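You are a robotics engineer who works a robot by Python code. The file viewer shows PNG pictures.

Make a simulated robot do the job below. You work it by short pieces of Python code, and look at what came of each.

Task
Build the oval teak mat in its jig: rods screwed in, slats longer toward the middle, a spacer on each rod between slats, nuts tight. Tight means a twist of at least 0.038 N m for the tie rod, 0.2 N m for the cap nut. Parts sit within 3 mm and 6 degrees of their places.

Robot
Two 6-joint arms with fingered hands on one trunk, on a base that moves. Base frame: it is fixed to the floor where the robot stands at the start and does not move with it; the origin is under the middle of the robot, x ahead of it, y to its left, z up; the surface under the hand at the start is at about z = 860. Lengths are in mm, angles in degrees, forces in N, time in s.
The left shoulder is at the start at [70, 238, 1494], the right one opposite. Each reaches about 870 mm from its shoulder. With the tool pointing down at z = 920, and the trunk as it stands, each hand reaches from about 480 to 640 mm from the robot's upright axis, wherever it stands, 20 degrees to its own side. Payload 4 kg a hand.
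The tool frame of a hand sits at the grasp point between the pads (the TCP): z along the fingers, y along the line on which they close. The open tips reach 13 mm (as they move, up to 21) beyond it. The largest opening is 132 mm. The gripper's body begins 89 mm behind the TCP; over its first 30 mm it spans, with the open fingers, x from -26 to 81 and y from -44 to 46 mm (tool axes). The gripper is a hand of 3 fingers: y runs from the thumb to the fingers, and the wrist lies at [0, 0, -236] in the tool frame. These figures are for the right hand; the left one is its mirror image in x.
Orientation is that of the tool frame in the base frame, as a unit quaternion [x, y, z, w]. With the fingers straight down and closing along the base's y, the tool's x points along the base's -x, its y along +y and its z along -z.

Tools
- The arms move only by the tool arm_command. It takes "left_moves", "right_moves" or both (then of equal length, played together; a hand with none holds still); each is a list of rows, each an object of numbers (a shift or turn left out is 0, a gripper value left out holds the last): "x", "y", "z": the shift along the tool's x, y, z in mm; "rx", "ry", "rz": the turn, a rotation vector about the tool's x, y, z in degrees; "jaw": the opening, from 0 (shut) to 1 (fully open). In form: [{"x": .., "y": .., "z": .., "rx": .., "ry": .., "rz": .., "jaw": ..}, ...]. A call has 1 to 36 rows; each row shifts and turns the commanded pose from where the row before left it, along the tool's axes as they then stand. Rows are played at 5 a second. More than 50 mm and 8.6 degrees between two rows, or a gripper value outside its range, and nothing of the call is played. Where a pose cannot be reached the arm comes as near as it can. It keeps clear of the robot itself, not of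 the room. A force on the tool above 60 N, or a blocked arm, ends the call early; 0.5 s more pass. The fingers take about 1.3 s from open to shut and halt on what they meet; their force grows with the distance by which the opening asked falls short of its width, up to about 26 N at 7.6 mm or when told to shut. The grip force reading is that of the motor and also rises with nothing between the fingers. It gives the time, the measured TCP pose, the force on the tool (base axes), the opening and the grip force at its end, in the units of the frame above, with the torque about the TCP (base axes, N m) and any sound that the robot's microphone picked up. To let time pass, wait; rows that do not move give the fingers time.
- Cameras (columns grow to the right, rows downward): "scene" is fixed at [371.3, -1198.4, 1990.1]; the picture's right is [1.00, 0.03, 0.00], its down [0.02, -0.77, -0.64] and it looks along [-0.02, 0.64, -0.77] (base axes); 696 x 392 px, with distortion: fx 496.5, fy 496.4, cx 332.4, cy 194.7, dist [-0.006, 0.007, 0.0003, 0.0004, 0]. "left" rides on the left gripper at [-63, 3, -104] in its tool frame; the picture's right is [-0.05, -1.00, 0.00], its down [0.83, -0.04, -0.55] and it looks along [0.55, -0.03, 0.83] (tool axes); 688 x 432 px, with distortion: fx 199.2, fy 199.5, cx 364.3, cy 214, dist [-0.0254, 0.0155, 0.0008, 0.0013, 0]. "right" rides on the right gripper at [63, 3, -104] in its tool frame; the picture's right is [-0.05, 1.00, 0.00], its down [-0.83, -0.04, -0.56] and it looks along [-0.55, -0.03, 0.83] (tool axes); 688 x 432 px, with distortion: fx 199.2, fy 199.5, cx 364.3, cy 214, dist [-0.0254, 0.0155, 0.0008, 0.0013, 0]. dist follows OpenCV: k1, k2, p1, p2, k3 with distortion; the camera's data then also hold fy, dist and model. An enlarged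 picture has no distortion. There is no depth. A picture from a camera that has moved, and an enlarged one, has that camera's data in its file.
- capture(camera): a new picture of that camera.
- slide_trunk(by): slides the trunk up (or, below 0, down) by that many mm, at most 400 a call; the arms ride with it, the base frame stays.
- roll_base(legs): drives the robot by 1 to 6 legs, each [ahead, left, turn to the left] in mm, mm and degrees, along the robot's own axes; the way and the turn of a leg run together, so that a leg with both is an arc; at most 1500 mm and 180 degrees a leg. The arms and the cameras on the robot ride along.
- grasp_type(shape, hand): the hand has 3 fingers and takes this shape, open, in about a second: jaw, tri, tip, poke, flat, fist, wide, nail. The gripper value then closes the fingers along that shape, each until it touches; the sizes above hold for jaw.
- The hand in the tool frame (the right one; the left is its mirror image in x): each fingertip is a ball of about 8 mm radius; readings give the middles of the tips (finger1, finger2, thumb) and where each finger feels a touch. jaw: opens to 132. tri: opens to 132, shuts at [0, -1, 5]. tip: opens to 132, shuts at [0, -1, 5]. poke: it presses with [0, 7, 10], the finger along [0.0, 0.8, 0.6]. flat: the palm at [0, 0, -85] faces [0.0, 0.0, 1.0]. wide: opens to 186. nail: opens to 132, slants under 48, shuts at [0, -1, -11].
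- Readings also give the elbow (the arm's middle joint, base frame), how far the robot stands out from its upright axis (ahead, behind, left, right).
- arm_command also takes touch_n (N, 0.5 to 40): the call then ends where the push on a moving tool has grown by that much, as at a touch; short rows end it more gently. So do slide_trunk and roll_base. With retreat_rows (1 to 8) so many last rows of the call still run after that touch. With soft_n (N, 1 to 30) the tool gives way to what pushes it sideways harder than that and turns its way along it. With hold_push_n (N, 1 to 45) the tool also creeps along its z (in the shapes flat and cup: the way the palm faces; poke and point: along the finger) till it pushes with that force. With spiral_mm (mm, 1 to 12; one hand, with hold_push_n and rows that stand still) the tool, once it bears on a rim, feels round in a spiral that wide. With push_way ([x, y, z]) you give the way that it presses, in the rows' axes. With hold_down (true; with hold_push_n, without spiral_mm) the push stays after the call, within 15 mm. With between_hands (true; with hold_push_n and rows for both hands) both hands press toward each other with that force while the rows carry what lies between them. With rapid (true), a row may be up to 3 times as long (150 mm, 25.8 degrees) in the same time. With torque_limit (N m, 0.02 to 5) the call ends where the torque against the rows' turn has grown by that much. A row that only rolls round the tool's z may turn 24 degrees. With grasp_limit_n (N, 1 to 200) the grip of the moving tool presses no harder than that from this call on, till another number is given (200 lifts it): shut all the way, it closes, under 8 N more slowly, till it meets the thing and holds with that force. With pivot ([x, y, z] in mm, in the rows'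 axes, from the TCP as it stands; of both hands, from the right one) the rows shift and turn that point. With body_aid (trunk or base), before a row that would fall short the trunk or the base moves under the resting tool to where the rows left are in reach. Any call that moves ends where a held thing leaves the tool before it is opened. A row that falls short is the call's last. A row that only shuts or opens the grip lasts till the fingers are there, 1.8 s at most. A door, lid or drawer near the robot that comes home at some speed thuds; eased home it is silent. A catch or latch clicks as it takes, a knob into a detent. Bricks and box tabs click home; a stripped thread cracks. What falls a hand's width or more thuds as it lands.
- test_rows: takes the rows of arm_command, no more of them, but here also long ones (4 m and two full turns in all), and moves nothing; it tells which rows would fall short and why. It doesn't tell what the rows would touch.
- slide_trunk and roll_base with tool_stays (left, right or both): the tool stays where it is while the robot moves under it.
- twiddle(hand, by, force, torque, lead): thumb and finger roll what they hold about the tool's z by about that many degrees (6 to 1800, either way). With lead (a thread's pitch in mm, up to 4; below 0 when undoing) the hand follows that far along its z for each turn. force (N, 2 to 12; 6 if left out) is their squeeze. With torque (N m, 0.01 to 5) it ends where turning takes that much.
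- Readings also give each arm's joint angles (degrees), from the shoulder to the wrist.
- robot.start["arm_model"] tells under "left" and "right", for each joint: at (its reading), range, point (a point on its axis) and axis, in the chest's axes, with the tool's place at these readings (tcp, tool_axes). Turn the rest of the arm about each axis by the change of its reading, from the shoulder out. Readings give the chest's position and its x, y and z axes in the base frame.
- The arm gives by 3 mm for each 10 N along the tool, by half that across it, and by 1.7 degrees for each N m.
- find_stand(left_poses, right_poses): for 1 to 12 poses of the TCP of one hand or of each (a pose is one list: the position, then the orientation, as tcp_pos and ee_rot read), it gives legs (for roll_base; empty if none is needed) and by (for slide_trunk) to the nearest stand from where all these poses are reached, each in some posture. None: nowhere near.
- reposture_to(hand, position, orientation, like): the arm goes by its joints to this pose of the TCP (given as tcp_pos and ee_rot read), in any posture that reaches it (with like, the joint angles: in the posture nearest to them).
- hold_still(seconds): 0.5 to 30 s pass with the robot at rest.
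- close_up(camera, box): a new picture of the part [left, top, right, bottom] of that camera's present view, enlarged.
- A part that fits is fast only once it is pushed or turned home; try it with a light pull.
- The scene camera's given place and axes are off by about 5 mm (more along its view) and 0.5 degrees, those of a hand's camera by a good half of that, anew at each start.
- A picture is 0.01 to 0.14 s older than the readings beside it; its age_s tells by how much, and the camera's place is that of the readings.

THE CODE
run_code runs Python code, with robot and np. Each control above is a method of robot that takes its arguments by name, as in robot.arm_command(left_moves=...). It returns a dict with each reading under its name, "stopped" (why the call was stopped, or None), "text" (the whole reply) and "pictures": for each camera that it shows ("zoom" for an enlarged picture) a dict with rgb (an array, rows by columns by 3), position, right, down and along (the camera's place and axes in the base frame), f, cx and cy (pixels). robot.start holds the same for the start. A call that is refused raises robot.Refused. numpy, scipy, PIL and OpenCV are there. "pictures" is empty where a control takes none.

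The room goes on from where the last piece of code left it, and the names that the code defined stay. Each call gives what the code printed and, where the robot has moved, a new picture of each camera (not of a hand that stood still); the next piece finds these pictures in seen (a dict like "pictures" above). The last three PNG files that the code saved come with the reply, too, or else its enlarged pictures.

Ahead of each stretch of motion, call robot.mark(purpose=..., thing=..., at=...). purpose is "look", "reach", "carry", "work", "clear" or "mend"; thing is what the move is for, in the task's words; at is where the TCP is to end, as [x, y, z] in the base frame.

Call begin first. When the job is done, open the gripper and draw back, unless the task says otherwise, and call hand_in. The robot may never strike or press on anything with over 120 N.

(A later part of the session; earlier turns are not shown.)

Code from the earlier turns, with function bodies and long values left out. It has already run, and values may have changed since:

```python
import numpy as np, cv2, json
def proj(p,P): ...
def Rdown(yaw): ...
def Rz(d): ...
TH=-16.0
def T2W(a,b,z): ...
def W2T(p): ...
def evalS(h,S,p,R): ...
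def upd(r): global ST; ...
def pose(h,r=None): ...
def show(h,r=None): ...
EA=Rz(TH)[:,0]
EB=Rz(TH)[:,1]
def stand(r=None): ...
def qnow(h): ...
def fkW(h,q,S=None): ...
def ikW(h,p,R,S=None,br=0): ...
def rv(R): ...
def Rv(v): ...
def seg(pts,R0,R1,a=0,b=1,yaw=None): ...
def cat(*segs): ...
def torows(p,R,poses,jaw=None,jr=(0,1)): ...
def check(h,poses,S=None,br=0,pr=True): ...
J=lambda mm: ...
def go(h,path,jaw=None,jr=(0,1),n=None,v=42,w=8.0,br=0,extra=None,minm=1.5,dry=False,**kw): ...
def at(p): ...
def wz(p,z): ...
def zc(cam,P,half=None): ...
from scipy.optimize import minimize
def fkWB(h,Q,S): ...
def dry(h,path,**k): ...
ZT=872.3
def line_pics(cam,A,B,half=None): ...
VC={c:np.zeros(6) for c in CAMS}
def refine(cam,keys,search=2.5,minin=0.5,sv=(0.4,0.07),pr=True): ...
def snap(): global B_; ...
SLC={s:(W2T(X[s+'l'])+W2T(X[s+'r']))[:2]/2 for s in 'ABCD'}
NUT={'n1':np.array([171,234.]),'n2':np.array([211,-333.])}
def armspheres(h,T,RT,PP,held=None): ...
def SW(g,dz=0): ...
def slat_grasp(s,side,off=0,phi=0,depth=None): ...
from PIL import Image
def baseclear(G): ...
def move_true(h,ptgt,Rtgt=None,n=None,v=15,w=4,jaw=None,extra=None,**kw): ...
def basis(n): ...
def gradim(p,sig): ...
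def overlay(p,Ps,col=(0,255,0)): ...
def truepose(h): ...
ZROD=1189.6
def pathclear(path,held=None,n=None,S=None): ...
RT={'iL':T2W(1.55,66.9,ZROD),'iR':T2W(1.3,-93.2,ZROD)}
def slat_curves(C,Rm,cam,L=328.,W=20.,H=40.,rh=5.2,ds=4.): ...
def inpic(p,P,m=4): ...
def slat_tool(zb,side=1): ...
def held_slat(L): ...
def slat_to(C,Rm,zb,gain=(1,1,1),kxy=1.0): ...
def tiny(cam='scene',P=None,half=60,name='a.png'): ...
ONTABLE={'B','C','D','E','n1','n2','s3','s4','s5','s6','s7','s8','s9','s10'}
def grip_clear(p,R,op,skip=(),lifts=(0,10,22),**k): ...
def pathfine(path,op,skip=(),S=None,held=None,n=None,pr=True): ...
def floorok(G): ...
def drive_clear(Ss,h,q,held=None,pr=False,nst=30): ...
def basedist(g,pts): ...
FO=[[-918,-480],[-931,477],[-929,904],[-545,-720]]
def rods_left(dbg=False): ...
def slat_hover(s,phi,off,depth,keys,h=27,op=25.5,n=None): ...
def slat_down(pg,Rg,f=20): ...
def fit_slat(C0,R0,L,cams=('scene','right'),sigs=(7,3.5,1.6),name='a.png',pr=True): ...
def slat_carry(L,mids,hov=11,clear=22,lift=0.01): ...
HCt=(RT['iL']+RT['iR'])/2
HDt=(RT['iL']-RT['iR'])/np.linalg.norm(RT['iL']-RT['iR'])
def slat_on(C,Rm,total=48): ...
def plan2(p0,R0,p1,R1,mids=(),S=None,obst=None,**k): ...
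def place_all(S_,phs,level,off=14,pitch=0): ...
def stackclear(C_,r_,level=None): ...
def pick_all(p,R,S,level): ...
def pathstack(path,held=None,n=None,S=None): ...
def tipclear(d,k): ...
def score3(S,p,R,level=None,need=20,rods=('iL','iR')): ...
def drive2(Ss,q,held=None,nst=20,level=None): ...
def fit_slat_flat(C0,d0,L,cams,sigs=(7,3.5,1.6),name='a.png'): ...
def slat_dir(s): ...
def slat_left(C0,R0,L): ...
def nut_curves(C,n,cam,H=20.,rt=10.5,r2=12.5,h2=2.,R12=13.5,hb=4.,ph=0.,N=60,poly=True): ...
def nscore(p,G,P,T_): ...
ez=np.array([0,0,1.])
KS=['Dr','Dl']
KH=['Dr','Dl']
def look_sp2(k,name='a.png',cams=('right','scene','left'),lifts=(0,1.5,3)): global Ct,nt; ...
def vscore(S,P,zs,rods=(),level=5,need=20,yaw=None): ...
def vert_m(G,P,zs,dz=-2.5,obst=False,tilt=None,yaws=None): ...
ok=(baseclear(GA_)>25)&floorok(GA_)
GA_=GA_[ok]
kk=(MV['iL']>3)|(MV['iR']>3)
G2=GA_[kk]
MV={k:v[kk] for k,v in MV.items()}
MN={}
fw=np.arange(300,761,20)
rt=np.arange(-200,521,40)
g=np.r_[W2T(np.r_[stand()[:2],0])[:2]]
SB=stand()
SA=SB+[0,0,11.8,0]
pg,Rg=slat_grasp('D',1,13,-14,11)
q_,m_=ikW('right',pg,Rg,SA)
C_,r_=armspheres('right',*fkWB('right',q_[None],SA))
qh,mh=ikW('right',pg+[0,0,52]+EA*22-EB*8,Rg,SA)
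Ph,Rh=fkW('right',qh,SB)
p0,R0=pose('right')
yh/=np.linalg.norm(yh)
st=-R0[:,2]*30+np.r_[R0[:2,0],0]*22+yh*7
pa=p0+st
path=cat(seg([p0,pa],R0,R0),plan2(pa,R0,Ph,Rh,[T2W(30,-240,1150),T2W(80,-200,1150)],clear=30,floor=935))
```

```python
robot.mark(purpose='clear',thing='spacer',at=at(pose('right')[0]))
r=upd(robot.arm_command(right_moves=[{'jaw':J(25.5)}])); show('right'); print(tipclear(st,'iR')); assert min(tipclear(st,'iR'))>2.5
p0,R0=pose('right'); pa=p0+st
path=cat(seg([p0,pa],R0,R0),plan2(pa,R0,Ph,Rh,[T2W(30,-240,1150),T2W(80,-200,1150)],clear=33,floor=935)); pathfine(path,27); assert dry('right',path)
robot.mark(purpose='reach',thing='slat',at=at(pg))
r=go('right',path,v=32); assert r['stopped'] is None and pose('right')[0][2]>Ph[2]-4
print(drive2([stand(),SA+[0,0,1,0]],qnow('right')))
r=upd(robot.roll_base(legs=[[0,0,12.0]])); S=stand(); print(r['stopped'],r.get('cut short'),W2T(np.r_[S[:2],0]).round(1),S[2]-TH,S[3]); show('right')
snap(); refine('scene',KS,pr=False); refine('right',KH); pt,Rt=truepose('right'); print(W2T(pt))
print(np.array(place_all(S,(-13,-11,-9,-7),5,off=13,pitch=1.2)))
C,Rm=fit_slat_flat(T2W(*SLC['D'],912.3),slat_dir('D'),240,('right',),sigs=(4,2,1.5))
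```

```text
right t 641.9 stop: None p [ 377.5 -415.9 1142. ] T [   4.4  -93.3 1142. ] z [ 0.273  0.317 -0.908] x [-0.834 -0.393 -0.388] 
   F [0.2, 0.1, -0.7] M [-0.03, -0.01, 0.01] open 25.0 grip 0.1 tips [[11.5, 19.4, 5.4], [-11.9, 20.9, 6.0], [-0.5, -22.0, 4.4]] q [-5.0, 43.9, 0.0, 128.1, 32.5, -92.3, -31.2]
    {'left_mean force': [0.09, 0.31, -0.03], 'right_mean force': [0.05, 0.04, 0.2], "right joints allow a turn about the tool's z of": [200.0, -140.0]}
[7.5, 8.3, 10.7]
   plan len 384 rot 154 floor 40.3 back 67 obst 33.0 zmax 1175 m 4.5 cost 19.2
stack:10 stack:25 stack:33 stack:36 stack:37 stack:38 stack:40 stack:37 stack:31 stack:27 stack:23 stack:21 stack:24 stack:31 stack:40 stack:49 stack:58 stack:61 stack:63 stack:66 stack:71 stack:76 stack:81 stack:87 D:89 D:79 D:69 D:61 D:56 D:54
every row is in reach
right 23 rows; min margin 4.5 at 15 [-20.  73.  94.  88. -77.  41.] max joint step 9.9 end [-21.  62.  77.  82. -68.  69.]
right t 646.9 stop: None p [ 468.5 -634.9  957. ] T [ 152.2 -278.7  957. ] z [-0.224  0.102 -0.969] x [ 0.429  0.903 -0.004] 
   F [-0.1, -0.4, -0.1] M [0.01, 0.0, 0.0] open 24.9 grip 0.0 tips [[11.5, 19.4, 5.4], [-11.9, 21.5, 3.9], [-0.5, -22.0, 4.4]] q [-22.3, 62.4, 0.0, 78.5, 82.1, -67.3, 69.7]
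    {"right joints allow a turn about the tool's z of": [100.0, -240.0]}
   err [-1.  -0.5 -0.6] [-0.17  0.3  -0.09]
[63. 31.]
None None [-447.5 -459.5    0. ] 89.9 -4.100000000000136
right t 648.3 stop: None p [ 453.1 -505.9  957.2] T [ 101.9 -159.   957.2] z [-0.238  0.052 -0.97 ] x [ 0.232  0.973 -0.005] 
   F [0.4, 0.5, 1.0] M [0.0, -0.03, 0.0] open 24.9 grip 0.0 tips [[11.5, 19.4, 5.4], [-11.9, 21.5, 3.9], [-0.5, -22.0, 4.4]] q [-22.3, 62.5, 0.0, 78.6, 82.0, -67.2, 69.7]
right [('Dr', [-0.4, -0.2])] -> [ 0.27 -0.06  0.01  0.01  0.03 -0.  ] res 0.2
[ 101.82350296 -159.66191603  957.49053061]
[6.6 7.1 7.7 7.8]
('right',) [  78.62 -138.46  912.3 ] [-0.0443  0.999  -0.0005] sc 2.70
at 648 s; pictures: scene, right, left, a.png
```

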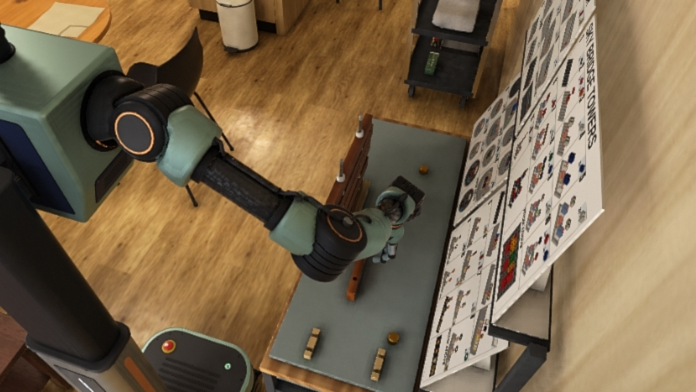

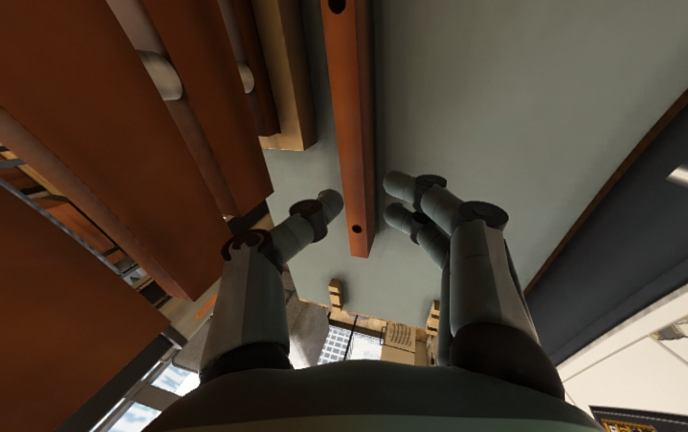

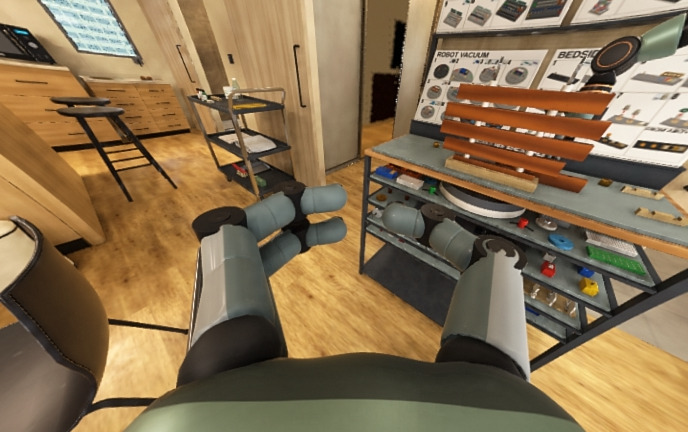

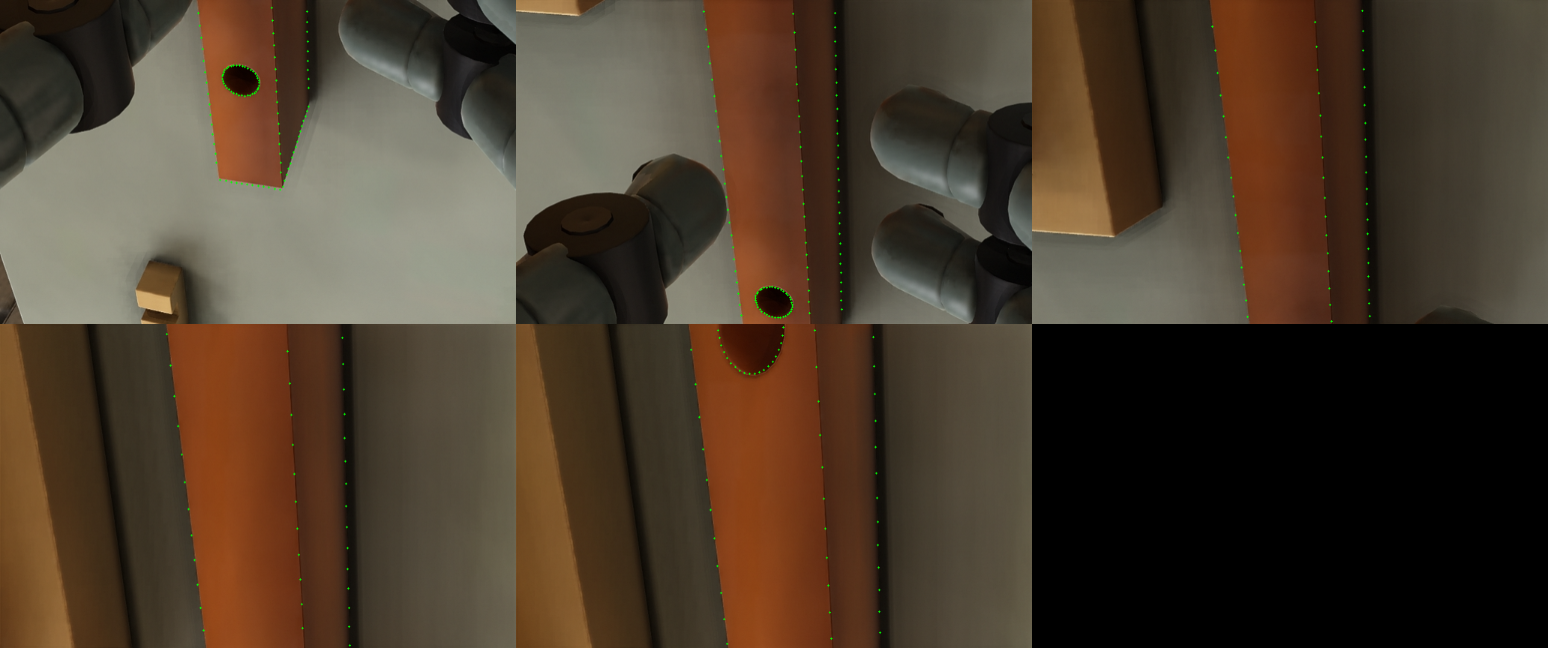

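```python
pD,RD=slat_hover('D',-13,13,11,KH,h=24)
tiny('right',pD,120)
```

```text
right 4 rows; min margin 10.1 at 0 [-22.  62.  79.  81. -67.  70.] max joint step 4.0 end [-18.  55.  77.  73. -69.  71.]
right t 649.7 stop: None p [ 433.8 -490.9  929. ] T [  79.2 -149.9  929. ] z [-0.22   0.051 -0.974] x [ 0.23   0.973 -0.001] 
   F [0.2, 0.2, -0.2] M [0.01, 0.0, -0.02] open 24.9 grip 0.0 tips [[11.5, 19.4, 5.4], [-11.9, 21.5, 3.9], [-0.5, -22.0, 4.4]] q [-17.5, 54.7, 0.0, 77.6, 72.2, -69.4, 71.1]
    {"right joints allow a turn about the tool's z of": [100.0, -240.0]}
right [('Dr', [-1.0, 0.0])] -> [ 0.76  0.13 -0.05 -0.01  0.06 -0.01] res 0.3
slat top centre [  78.86 -138.54  912.36] turn (about a,b,z) [0.28 0.27 2.5 ] moved [-0.09 -0.07  0.06  0.13 -0.59 -0.11  0.32] sc 2.76 5
tips across [ 18.5  20.9 -21.6] target err [-0.2  0.5 24. ] [0.06 0.13 0.03]
at 650 s; pictures: scene, right, a.png
```

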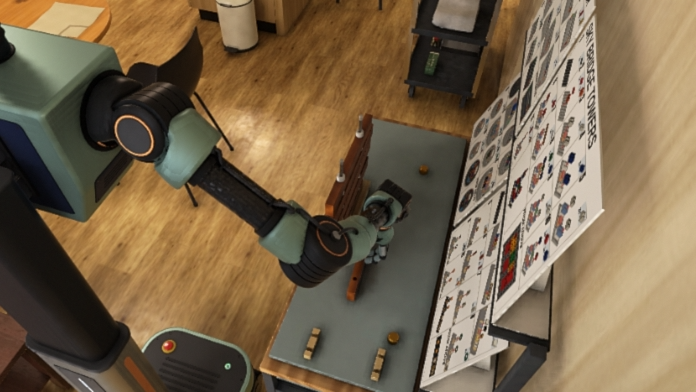

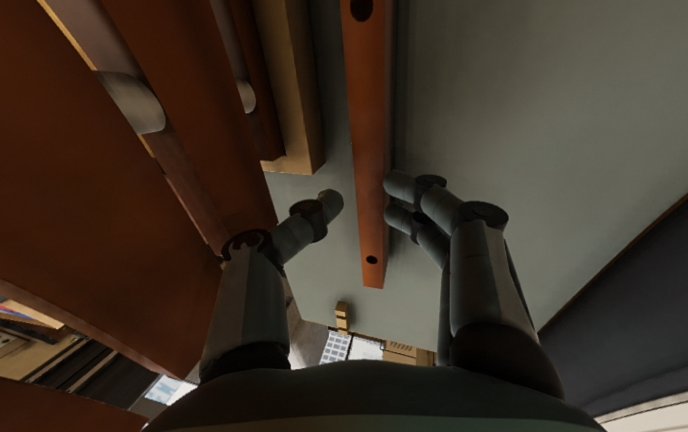

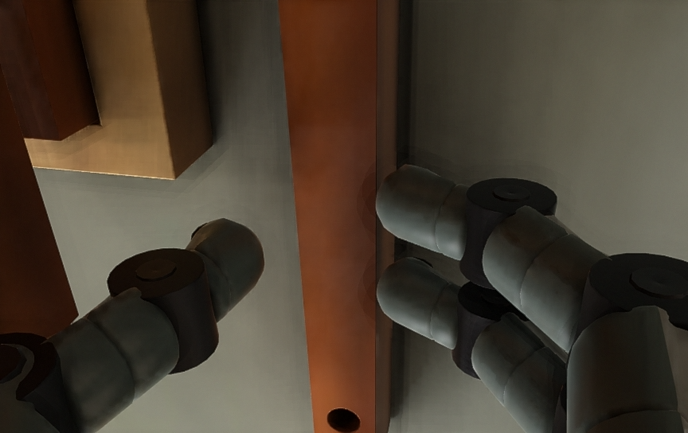

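```python
nn=np.cross(slat_dir('D'),[0,0,1.])
ok=slat_down(pD+nn*0.7,RD,24)
if ok:
    snap(); pt,Rt=truepose('right'); SCt=np.array([13.,-2.,-6.8]); SRt=Rv([-9,0,0])@np.diag([1,-1,-1.])
    C,Rm=fit_slat(pt+Rt@SCt,Rt@SRt,240,cams=('right',),sigs=(5,2.5,1.5),name='a.png')
    SCt=Rt.T@(C-pt); SRt=Rt.T@Rm; print(SCt,rv(SRt@np.diag([1,-1,-1])))
    ONTABLE.discard('D'); HS=held_slat(240)
    path=slat_carry(240,[T2W(100,-60,1120)],lift=25,clear=26); pathstack(path,HS)
```

```text
right t 651.3 stop: None p [ 433.3 -491.6  906.1] T [  78.9 -150.7  906.1] z [-0.211  0.049 -0.976] x [ 0.23   0.973 -0.001] 
   F [-0.8, 0.0, -0.9] M [-0.02, 0.0, 0.0] open 24.9 grip 0.1 tips [[11.5, 19.4, 5.4], [-11.9, 21.5, 3.9], [-0.5, -22.0, 4.4]] q [-14.6, 50.4, 0.0, 73.3, 68.1, -69.5, 68.3]
    {"right joints allow a turn about the tool's z of": [100.0, -240.0]}
right t 652.7 stop: None p [ 433.3 -491.8  906. ] T [  78.9 -150.9  906. ] z [-0.211  0.049 -0.976] x [ 0.232  0.973 -0.001] 
   F [0.6, 0.2, 1.3] M [0.02, 0.02, -0.02] open 18.0 grip 23.8 tips [[11.6, 15.9, 4.8], [-12.7, 15.9, 5.5], [0.2, -15.1, 3.8]] q [-14.6, 50.4, 0.0, 73.4, 68.0, -69.4, 68.4]
    {'left_mean force': [-0.05, 0.09, 0.23], 'right_mean force': [0.37, 0.07, 0.25], 'right_touch': [[11.8, 11.1, 6.3], [-11.1, 10.7, 5.1], [-0.3, -8.9, 2.4]], "right joints allow a turn about the tool's z of": [100.0, -240.0]}
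slat top centre [  78.05 -139.65  913.38] turn (about a,b,z) [0.02 5.99 2.19] moved [ 0.22 -1.34 -0.26  1.18 -0.27 -0.71  0.  ] sc 2.92 5
[13.22237561 -0.63964665 -6.7517591 ] [-6.6451482   0.16367596  0.34317551]
   plan len 449 rot 107 floor 45.7 back 45 obst 26.0 zmax 1267 m 3.4 cost 14.1
   plan len 427 rot 30 floor 44.2 back 107 obst 26.0 zmax 1269 m 3.6 cost 10.2
right 13 rows; min margin 3.6 at 11 [  17.   64.  105.   75. -111.  107.] max joint step 7.4 end [  16.   62.  105.   74. -111.  106.]
rod clear [47. 55. 58. 61. 59. 48. 34. 31. 30. 33. 41. 16.  4.]
tcp [[79, -151, 922], [102, -132, 987], [108, -109, 1064], [84, -84, 1137], [60, -57, 1209], [23, -35, 1267], [1, -26, 1234]]
every row is in reach
back [131. 131. 120.  99.  93. 114. 147. 181. 200. 215. 220. 222. 223.]
[([80.0, 889.0], [70.0, 889.0]), ([87.0, 918.0], [81.0, 918.0]), ([97.0, 955.0], [96.0, 954.0]), ([102.0, 994.0], [103.0, 991.0]), ([100.0, 1036.0], [102.0, 1027.0]), ([91.0, 1077.0], [90.0, 1059.0]), ([80.0, 1115.0], [75.0, 1091.0]), ([69.0, 1151.0], [64.0, 1126.0]), ([59.0, 1185.0], [56.0, 1165.0]), ([47.0, 1219.0], [47.0, 1206.0]), ([23.0, 1234.0], [25.0, 1233.0]), ([8.0, 1212.0], [8.0, 1213.0]), ([1.0, 1201.0], [2.0, 1201.0])]
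stack clear [ 16.  27.  42.  51.  52.  46.  45.  38.  54.  85. 107.  85.  73.]
at 653 s; pictures: scene, right, a.png
```

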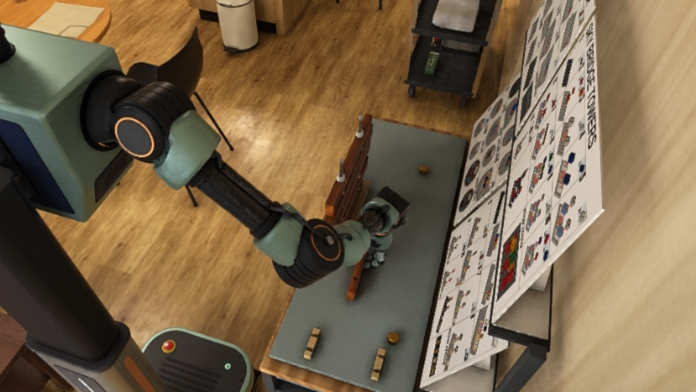

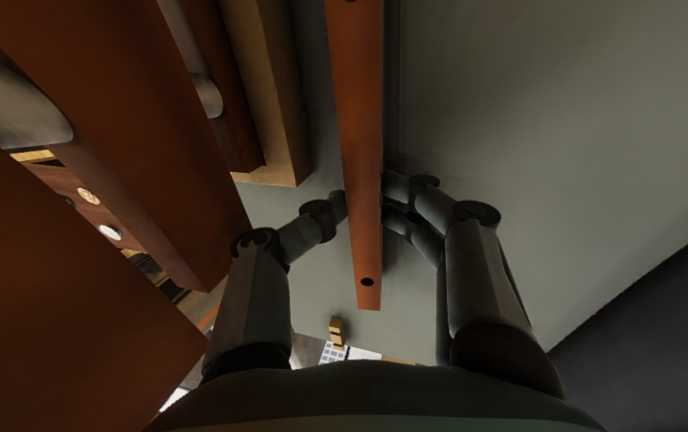

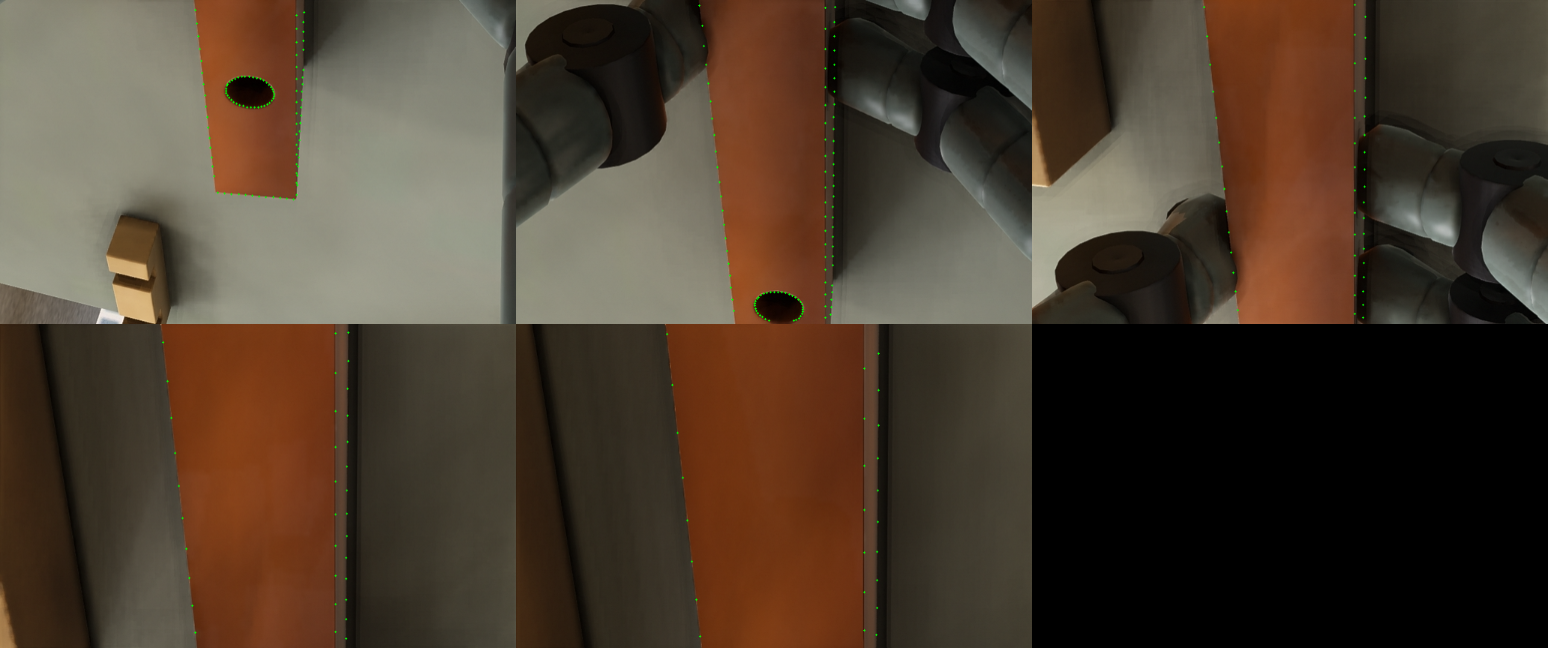

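```python
robot.mark(purpose='carry',thing='slat',at=at(slat_tool(1136.7)[0]))
go('right',path,v=32,extra=[{}])
KS=[]; KH=[]
def look_slat2(L):
    global SCt,SRt
    snap(); rods_left(); pt,Rt=truepose('right')
    C,Rm=fit_slat(pt+Rt@SCt,Rt@SRt,L,cams=('right',),sigs=(5,3,1.5),name=None); SCt=Rt.T@(C-pt); SRt=Rt.T@Rm
    C,Rm=slat_left(C,Rm,L); s=np.sign(Rm[:,0]@HDt)
    for k,x in(('iL',80*s),('iR',-80*s)): print('  ',k,'hole bottom - rod top',(Rz(-TH)@(C+Rm@[x,0,-40]-RT[k])).round(2),'hole top',(Rz(-TH)@(C+Rm@[x,0,0]-RT[k])).round(2))
    Image.fromarray(np.hstack([cv2.resize(zc(c,P_,h)['rgb'],(688,400)) for c,P_,h in(('left',RT['iL'],25),('left',RT['iR'],25))])).save('a.png'); return C,Rm
C,Rm=look_slat2(240)
```

```text
right 17 rows; min margin 3.6 at 15 [  17.   63.  105.   75. -111.  106.] max joint step 5.7 end [  16.   62.  105.   74. -111.  106.]
right t 656.5 stop: None p [ 393.7 -348.8 1232.8] T [   1.5  -24.3 1232.8] z [-0.116  0.027 -0.993] x [ 0.27   0.963 -0.005] 
   F [-0.1, -0.2, -1.7] M [-0.02, 0.0, 0.02] open 17.5 grip 24.3 tips [[11.6, 15.9, 4.8], [-12.7, 15.9, 5.5], [0.2, -15.1, 3.8]] q [17.5, 61.1, 0.0, 104.4, 73.2, -112.2, 106.2]
    {'right_touch': [[12.1, 10.8, 5.6], [-12.8, 11.0, 5.4], [0.3, -8.8, 1.6]], "right joints allow a turn about the tool's z of": [60.0, -270.0]}
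   err [-0.   1.9 -1.1] [-0.14  0.19  0.03]
left cam turn [-0.086  0.089  0.132] sc 3.00
slat top centre [   1.93  -11.77 1239.71] turn (about a,b,z) [-0.73  1.47  0.23] moved [ 0.08  0.01 -0.55  0.62  1.58  0.42  0.38] sc 3.06 5
front view: db,dz,pitch*2,half length [ 0.42  0.14 -0.33 -0.1 ] sc 2.98
   iL hole bottom - rod top [-0.99  1.02  9.01] hole top [ 0.04  1.65 49.  ]
   iR hole bottom - rod top [-0.31  1.09 11.51] hole top [ 0.72  1.72 51.49]
at 656 s; pictures: scene, right, a.png
```

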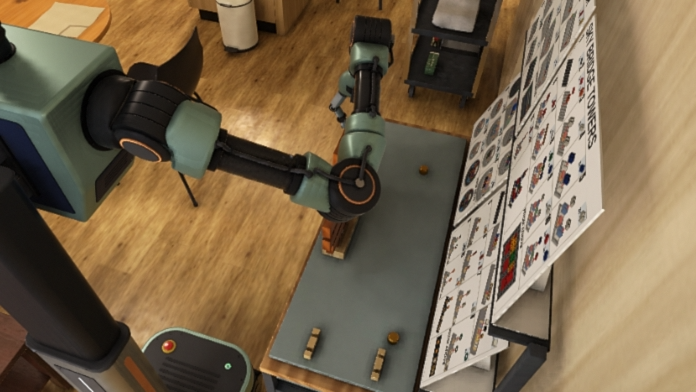

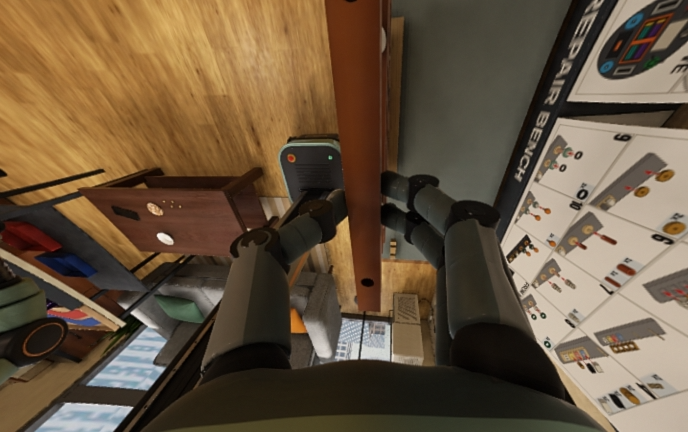

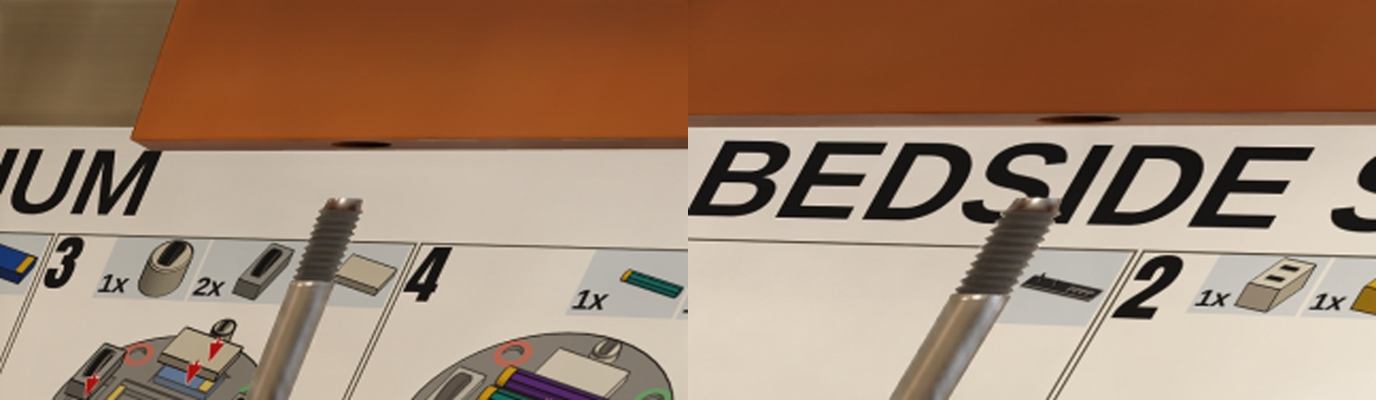

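```python
def fit_nut(ps,C0,n0=None,ph0=None,free='xy',sigs=(5,2.5,1.4),prior=4.):
    """returns top centre, axis, phase, score"""
    n0=ez if n0 is None else n0; e1,e2,_=basis(np.asarray(n0,float)); best=None; GG={s:[gradim(p,s) for p in ps] for s in sigs}
    msk={'xy':[1,1,0,0,0],'xyz':[1,1,1,0,0],'all':[1,1,1,1,1]}[free]; msk=np.array(msk+[1],float)
    def mk(z): z=z*msk; return C0+z[:3],Rv(e1*z[3]*5+e2*z[4]*5)@n0,z[5]*5
    for ph in((0,10,20) if ph0 is None else (ph0,)):
        z=np.r_[np.zeros(5),ph/5.]; act=np.where(msk>0)[0]
        for s in sigs:
            def f(y):
                zz=z.copy(); zz[act]=y; C,n,p_=mk(zz)
                return -np.mean([nscore(p,G,*nut_curves(C,n,p['position'],19.15,10.5,12.58,2.1,13.47,3.6,p_)) for p,G in zip(ps,GG[s])])+0.01*((zz[:3]/prior)**2).sum()+0.01*((zz[3:5]/5)**2).sum()
            o=minimize(f,z[act],method='Nelder-Mead',options=dict(xatol=.01,fatol=1e-4,maxfev=600,initial_simplex=z[act]+np.vstack([np.zeros(len(act)),0.15*s*np.eye(len(act))]))); z[act]=o.x
        if best is None or o.fun<best[0]: best=(o.fun,z.copy())
    return (*mk(best[1]),-best[0])
def nut_pic(ps,C,n,ph,name='a.png',w=60):
    ims=[]
    for p in ps:
        uv,dz=proj(p,C-n*10); s=p['f']/dz; k=600/(w*s); M=np.array([[k,0,300-k*uv[0]],[0,k,300-k*uv[1]]]); im=cv2.warpAffine(p['rgb'],M,(600,600),flags=cv2.INTER_CUBIC)
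        for u,v in proj(p,nut_curves(C,n,p['position'],19.15,10.5,12.58,2.1,13.47,3.6,ph)[0])[0]@M[:,:2].T+M[:,2]: cv2.circle(im,(int(round(u)),int(round(v))),1,(0,255,0),-1)
        ims.append(im)
    Image.fromarray(np.hstack(ims)).save(name)
VC0=np.array([0.7,0,0,0,0.08,0.03])
def look_slat2(L):
    global SCt,SRt
    snap(); VC['right']=VC0.copy(); rods_left(); pt,Rt=truepose('right')
    C,Rm=fit_slat(pt+Rt@SCt,Rt@SRt,L,cams=('right',),sigs=(5,3,1.5),name=None); SCt=Rt.T@(C-pt); SRt=Rt.T@Rm
    C,Rm=slat_left(C,Rm,L); s=np.sign(Rm[:,0]@HDt)
    for k,x in(('iL',80*s),('iR',-80*s)): print('  ',k,'hole bottom - rod top',(Rz(-TH)@(C+Rm@[x,0,-40]-RT[k])).round(2),'hole top',(Rz(-TH)@(C+Rm@[x,0,0]-RT[k])).round(2))
    Image.fromarray(np.hstack([cv2.resize(zc(c,P_,h)['rgb'],(688,400)) for c,P_,h in(('left',RT['iL'],25),('left',RT['iR'],25))])).save('a.png'); return C,Rm
C,Rm=look_slat2(240)
p1,R1=slat_to(C,Rm,ZROD+3.8,gain=(0.9,0.7,0.8),kxy=0.75); print(ikW('right',p1,R1))
move_true('right',p1,R1,n=3,extra=[{}])
C,Rm=look_slat2(240)
ps=line_pics('scene',C-Rm[:,0]*120-Rm[:,2]*10,C+Rm[:,0]*120-Rm[:,2]*10,None)
Image.fromarray(np.hstack([overlay(p,(lambda P:P[inpic(p,P)])(slat_curves(C,Rm,p['position'],240)[0])) for p in ps[:3]])).save('b.png')
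```

```text
left cam turn [-0.086  0.089  0.132] sc 3.02
slat top centre [   2.75  -12.41 1239.2 ] turn (about a,b,z) [-0.73  3.07  0.25] moved [-0.6   0.02 -0.41  0.84 -0.    0.02  0.55] sc 3.12 5
front view: db,dz,pitch*2,half length [ 1.11  0.59 -0.36 -0.12] sc 2.88
   iL hole bottom - rod top [-1.32  1.05  8.99] hole top [ 0.82  1.68 48.92]
   iR hole bottom - rod top [-0.55  1.12 11.51] hole top [ 1.58  1.75 51.45]
(array([  14.93515023,   62.19597269,  106.30412813,   71.81672637, -110.0881425 ,  106.85253347]), np.float64(4.9118574983785095))
right 3 rows; min margin 3.9 at 0 [  16.   62.  105.   73. -111.  106.] max joint step 1.0 end [  15.   62.  106.   72. -110.  107.]
right t 657.5 stop: None p [ 394.4 -350.2 1227. ] T [   2.5  -25.5 1227. ] z [-0.077  0.029 -0.997] x [0.274 0.962 0.007] 
   F [-1.1, 1.0, -0.8] M [-0.01, -0.03, 0.0] open 17.5 grip 24.2 tips [[11.6, 15.9, 4.8], [-12.7, 15.9, 5.5], [0.2, -15.1, 3.8]] q [16.0, 61.3, 0.0, 106.2, 71.2, -111.3, 107.0]
    {'right_touch': [[11.6, 11.0, 6.0], [-11.2, 11.1, 4.7], [-0.1, -9.0, 2.0]], "right joints allow a turn about the tool's z of": [60.0, -280.0]}
left cam turn [-0.093  0.097  0.127] sc 3.02
slat top centre [   3.43  -13.82 1233.8 ] turn (about a,b,z) [-0.12  0.98 -0.01] moved [ 0.    0.01  0.05  0.   -0.09 -0.    0.11] sc 3.16 5
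front view: db,dz,pitch*2,half length [ 1.28  0.21 -0.37 -0.04] sc 2.98
   iL hole bottom - rod top [1.21 0.25 3.98] hole top [ 1.89  0.46 43.98]
   iR hole bottom - rod top [1.17 0.3  4.84] hole top [ 1.86  0.52 44.84]
at 658 s; pictures: scene, right, a.png
```

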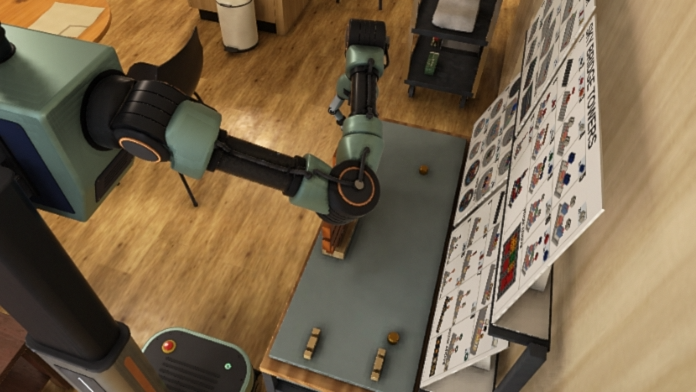

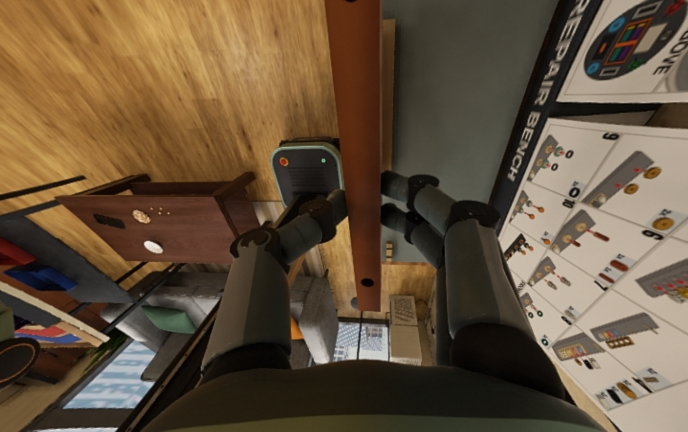

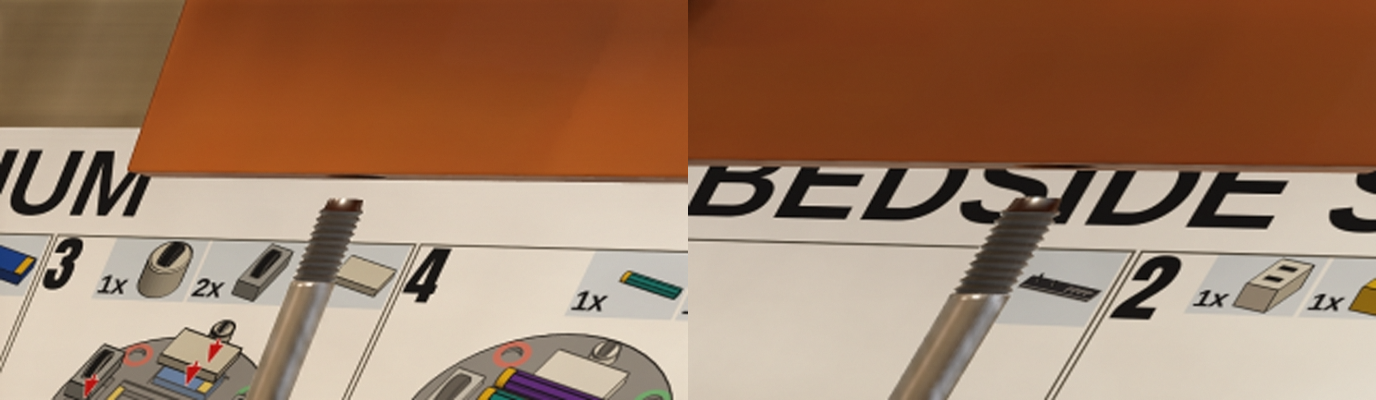

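```python
Rm=Rv(EB*-0.6)@Rm; pt,Rt=truepose('right')
ok=slat_on(C,Rm,45)
C,Rm=look_slat2(240)
Image.fromarray(np.hstack([cv2.resize(zc(c,P_,h)['rgb'],(688,400)) for c,P_,h in(('right',RT['iR'],70),('left',HCt,57))])).save('a.png')
```

```text
right 11 rows; min margin 5.1 at 0 [  15.   62.  106.   72. -110.  107.] max joint step 0.6 end [  10.   60.  105.   67. -106.  105.]
right t 660.1 stop: None p [ 393.5 -351.1 1180.9] T [   1.9  -26.6 1180.9] z [-0.069  0.035 -0.997] x [0.274 0.962 0.015] 
   F [0.8, 0.3, -1.3] M [0.0, -0.05, 0.01] open 17.5 grip 24.0 tips [[12.5, 14.7, 4.8], [-12.7, 15.9, 5.5], [0.3, -15.8, 3.2]] q [9.7, 59.8, 0.0, 105.8, 67.4, -105.2, 105.3]
    {'right_touch': [[11.8, 10.7, 4.3], [-12.1, 9.1, 5.0], [0.8, -10.2, 3.6]], "right joints allow a turn about the tool's z of": [60.0, -270.0]}
left cam turn [-0.093  0.094  0.124] sc 2.73
slat top centre [   1.35  -13.77 1185.89] turn (about a,b,z) [-0.92  1.25  0.2 ] moved [ 0.78  0.71 -0.57  0.25  2.8   0.38  0.01] sc 3.00 5
front view: db,dz,pitch*2,half length [ 0.12  1.53  0.05 -0.3 ] sc 3.33
   iL hole bottom - rod top [ -1.37  -1.28 -43.42] hole top [-0.5  -0.65 -3.43]
   iR hole bottom - rod top [ -0.77  -1.21 -40.92] hole top [ 0.1  -0.58 -0.94]
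at 660 s; pictures: scene, right, a.png
```

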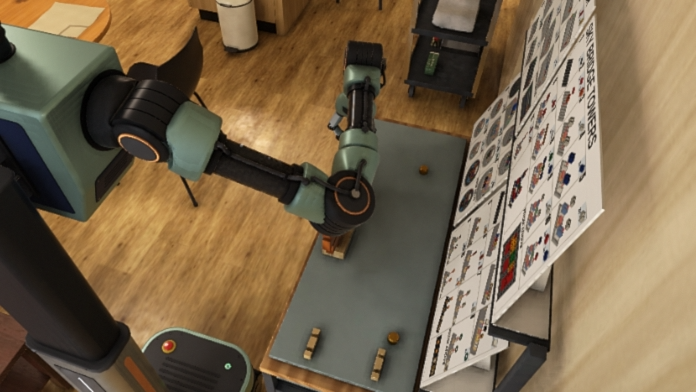

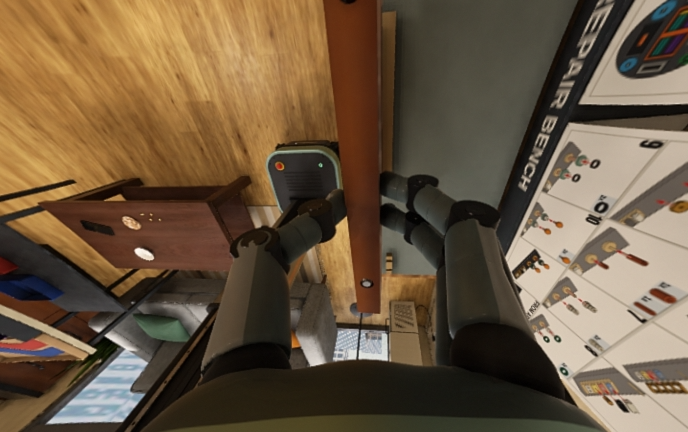

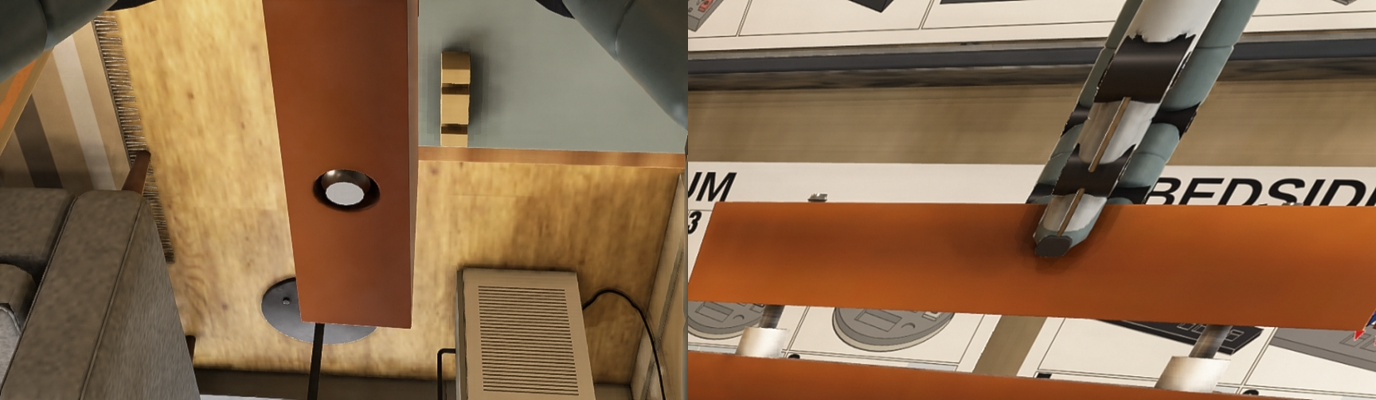

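```python
pt,Rt=truepose('right'); p1,R1=slat_to(C,Rm,1136.7-1.0,gain=(0.7,0.4,0.5),kxy=0.7); e=rv(Rt.T@R1)
ps=[(pt+(p1-pt)*a,Rt@Rv(e*a)) for a in(0.3,0.65,0.88,1)]; check('right',ps)
r=upd(robot.arm_command(right_moves=torows(pt,Rt,ps)+[{},{}])); show('right')
C,Rm=look_slat2(240)
Image.fromarray(np.hstack([cv2.resize(zc(c,P_,h)['rgb'],(688,400)) for c,P_,h in(('right',RT['iR'],70),('left',HCt-[0,0,30],57))])).save('a.png')
```

```text
right 4 rows; min margin 11.0 at 0 [   9.   60.  106.   67. -104.  105.] max joint step 0.7 end [   8.   60.  106.   66. -103.  105.]
right t 661.4 stop: None p [ 393.7 -352.1 1171. ] T [   2.4  -27.5 1171. ] z [-0.061  0.044 -0.997] x [0.275 0.961 0.026] 
   F [-0.9, 0.1, -0.2] M [-0.01, -0.01, -0.03] open 17.5 grip 24.1 tips [[12.5, 14.7, 4.8], [-12.7, 15.9, 5.5], [0.3, -15.8, 3.2]] q [8.0, 59.6, 0.0, 106.0, 66.2, -103.2, 105.0]
    {'left_mean force': [0.46, 0.03, 0.01], 'right_mean force': [0.15, 0.61, -0.63], 'right_touch': [[12.3, 10.4, 5.8], [-11.7, 10.0, 5.6], [0.3, -9.8, 3.2]], "right joints allow a turn about the tool's z of": [60.0, -270.0]}
left cam turn [-0.052 -0.11   0.016] sc 2.64
slat top centre [   0.16  -16.71 1174.65] turn (about a,b,z) [0.26 0.97 0.21] moved [-1.97 -0.03  0.13  0.02 -1.35  0.09  0.51] sc 2.84 5
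front view: db,dz,pitch*2,half length [ 5.53  1.67 -0.54 -0.35] sc 3.49
   iL hole bottom - rod top [ -2.36   1.81 -53.29] hole top [ -1.68   1.82 -13.29]
   iR hole bottom - rod top [ -1.77   1.86 -53.27] hole top [ -1.1    1.87 -13.27]
at 661 s; pictures: scene, right, a.png
```

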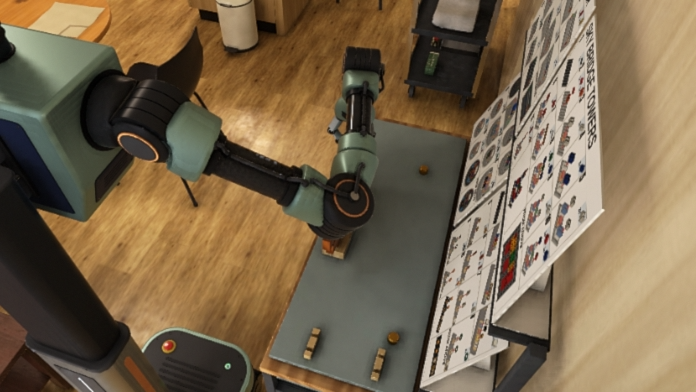

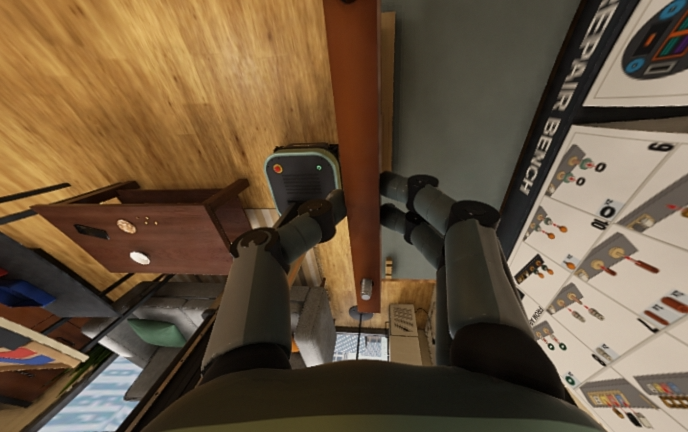

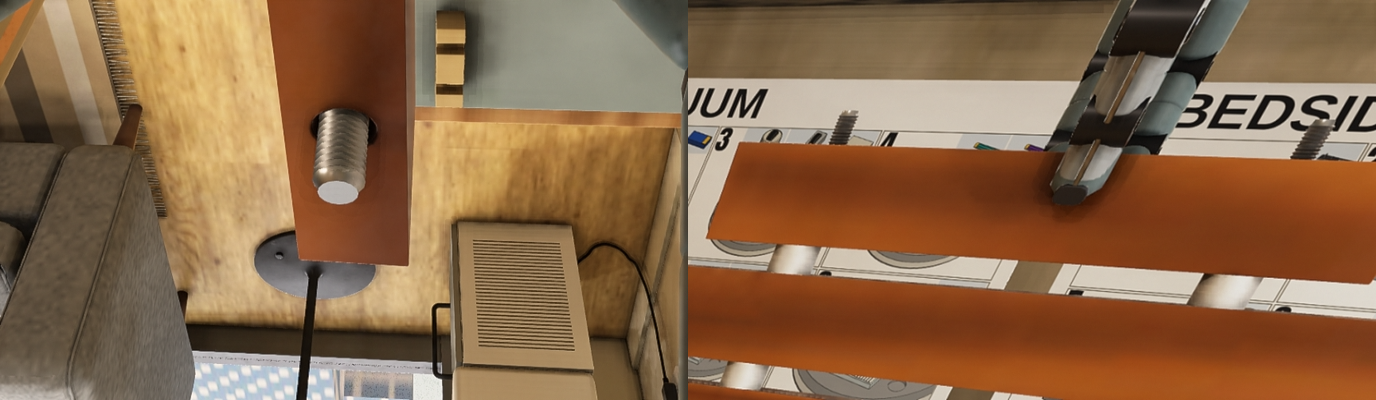

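```python
robot.mark(purpose='clear',thing='slat',at=at(pose('right')[0]+[0,0,40]))
r=upd(robot.arm_command(right_moves=[{'jaw':J(33)}])); show('right'); LEVEL=5
SA=stand(); NC=np.array([0,1.9,0]); NG=16.5
def nut_tool(P,zb,yaw): R=Rdown(yaw); return wz(P,zb+NG)-R@NC,R
for dpsi in(-26,-28,-29,-30,-31,-32,-34):
    S_=SA+[0,0,dpsi,0]; print(dpsi,[ikW('right',*nut_tool(RT['iL'],z,300),S_)[1].round(1) for z in(1202,1196,1186,1176.7)],ikW('right',*nut_tool(RT['iL'],1196,300),S_)[0].round())
SN=SA+[0,0,-30,0]; P2=T2W(*NUT['n2'],0)
for y in range(0,360,20):
    p,R=nut_tool(P2,ZT,y); q,m=ikW('right',p,R,SN); print(y,q.round(),m.round(1),np.round(grip_clear(p,R,33,('n2',))[0],1),grip_clear(p,R,33,('n2',))[1],'| iL j7',ikW('right',*nut_tool(RT['iL'],1196,y),SN)[0][5].round())
```

```text
right t 662.7 stop: None p [ 393.6 -352.  1170.9] T [   2.3  -27.4 1170.9] z [-0.061  0.044 -0.997] x [0.275 0.961 0.026] 
   F [0.0, -0.1, -0.1] M [-0.01, 0.02, -0.01] open 32.6 grip 0.1 tips [[12.2, 23.2, 4.6], [-11.4, 24.4, 5.2], [0.2, -25.2, 4.1]] q [8.1, 59.4, 0.0, 105.9, 66.1, -103.3, 105.0]
    {'left_mean force': [-0.4, -0.19, 0.12], 'right_mean force': [-0.27, -0.22, 0.02], "right joints allow a turn about the tool's z of": [60.0, -270.0]}
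-26 [np.float64(4.5), np.float64(5.2), np.float64(6.3), np.float64(7.5)] [  62.   -7.   47.   -3. -110. -157.]
-28 [np.float64(7.1), np.float64(7.8), np.float64(8.9), np.float64(10.1)] [  65.   -9.   42.   -4. -107. -157.]
-29 [np.float64(8.5), np.float64(9.2), np.float64(10.3), np.float64(10.0)] [  66.  -10.   39.   -4. -106. -157.]
-30 [np.float64(9.0), np.float64(8.9), np.float64(8.6), np.float64(8.2)] [  68.  -11.   36.   -4. -104. -157.]
-31 [np.float64(7.2), np.float64(7.0), np.float64(6.6), np.float64(6.2)] [  70.  -12.   32.   -4. -102. -157.]
-32 [np.float64(4.9), np.float64(4.6), np.float64(4.2), np.float64(3.6)] [  72.  -13.   27.   -4. -100. -157.]
-34 [np.float64(-99.0), np.float64(-99.0), np.float64(-99.0), np.float64(-99.0)] [  82.  -15.    8.   -2.  -90. -156.]
0 [ 14.  31.  57.  31. -75. 117.] 19.6 -2.7 rack1 | iL j7 143.0
20 [ 13.  31.  58.  31. -75.  97.] 19.8 7.5 rack1 | iL j7 123.0
40 [ 13.  31.  58.  31. -75.  77.] 19.9 16.8 rack1 | iL j7 103.0
60 [ 13.  31.  58.  31. -75.  58.] 20.0 17.1 back | iL j7 83.0
80 [ 13.  31.  58.  31. -75.  38.] 20.0 17.6 back | iL j7 63.0
100 [ 13.  31.  58.  31. -75.  18.] 20.0 14.0 rack1 | iL j7 43.0
120 [ 13.  31.  58.  31. -75.  -3.] 20.0 3.4 rack1 | iL j7 23.0
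140 [ 13.  31.  58.  31. -75. -23.] 20.0 -3.1 rack1 | iL j7 3.0
160 [ 13.  31.  58.  31. -75. -43.] 19.9 -3.5 rack1 | iL j7 -17.0
180 [ 13.  31.  58.  31. -75. -63.] 19.8 8.1 rack1 | iL j7 -37.0
200 [ 13.  31.  57.  31. -75. -83.] 19.6 19.8 rack1 | iL j7 -57.0
220 [  13.   31.   57.   31.  -75. -103.] 19.5 23.5 back | iL j7 -77.0
240 [  14.   31.   57.   31.  -75. -123.] 19.5 16.3 back | iL j7 -97.0
260 [  14.   31.   57.   31.  -75. -143.] 19.4 14.4 rack1 | iL j7 -117.0
280 [  14.   31.   57.   31.  -75. -163.] 8.9 4.6 rack1 | iL j7 -137.0
300 [ 14.  31.  57.  31. -75. 177.] -5.0 -1.8 rack1 | iL j7 -157.0
320 [ 14.  31.  57.  31. -75. 157.] 14.9 -2.7 rack1 | iL j7 -177.0
340 [ 14.  31.  57.  31. -75. 137.] 19.5 -1.8 rack1 | iL j7 163.0
at 663 s; pictures: scene, right
```

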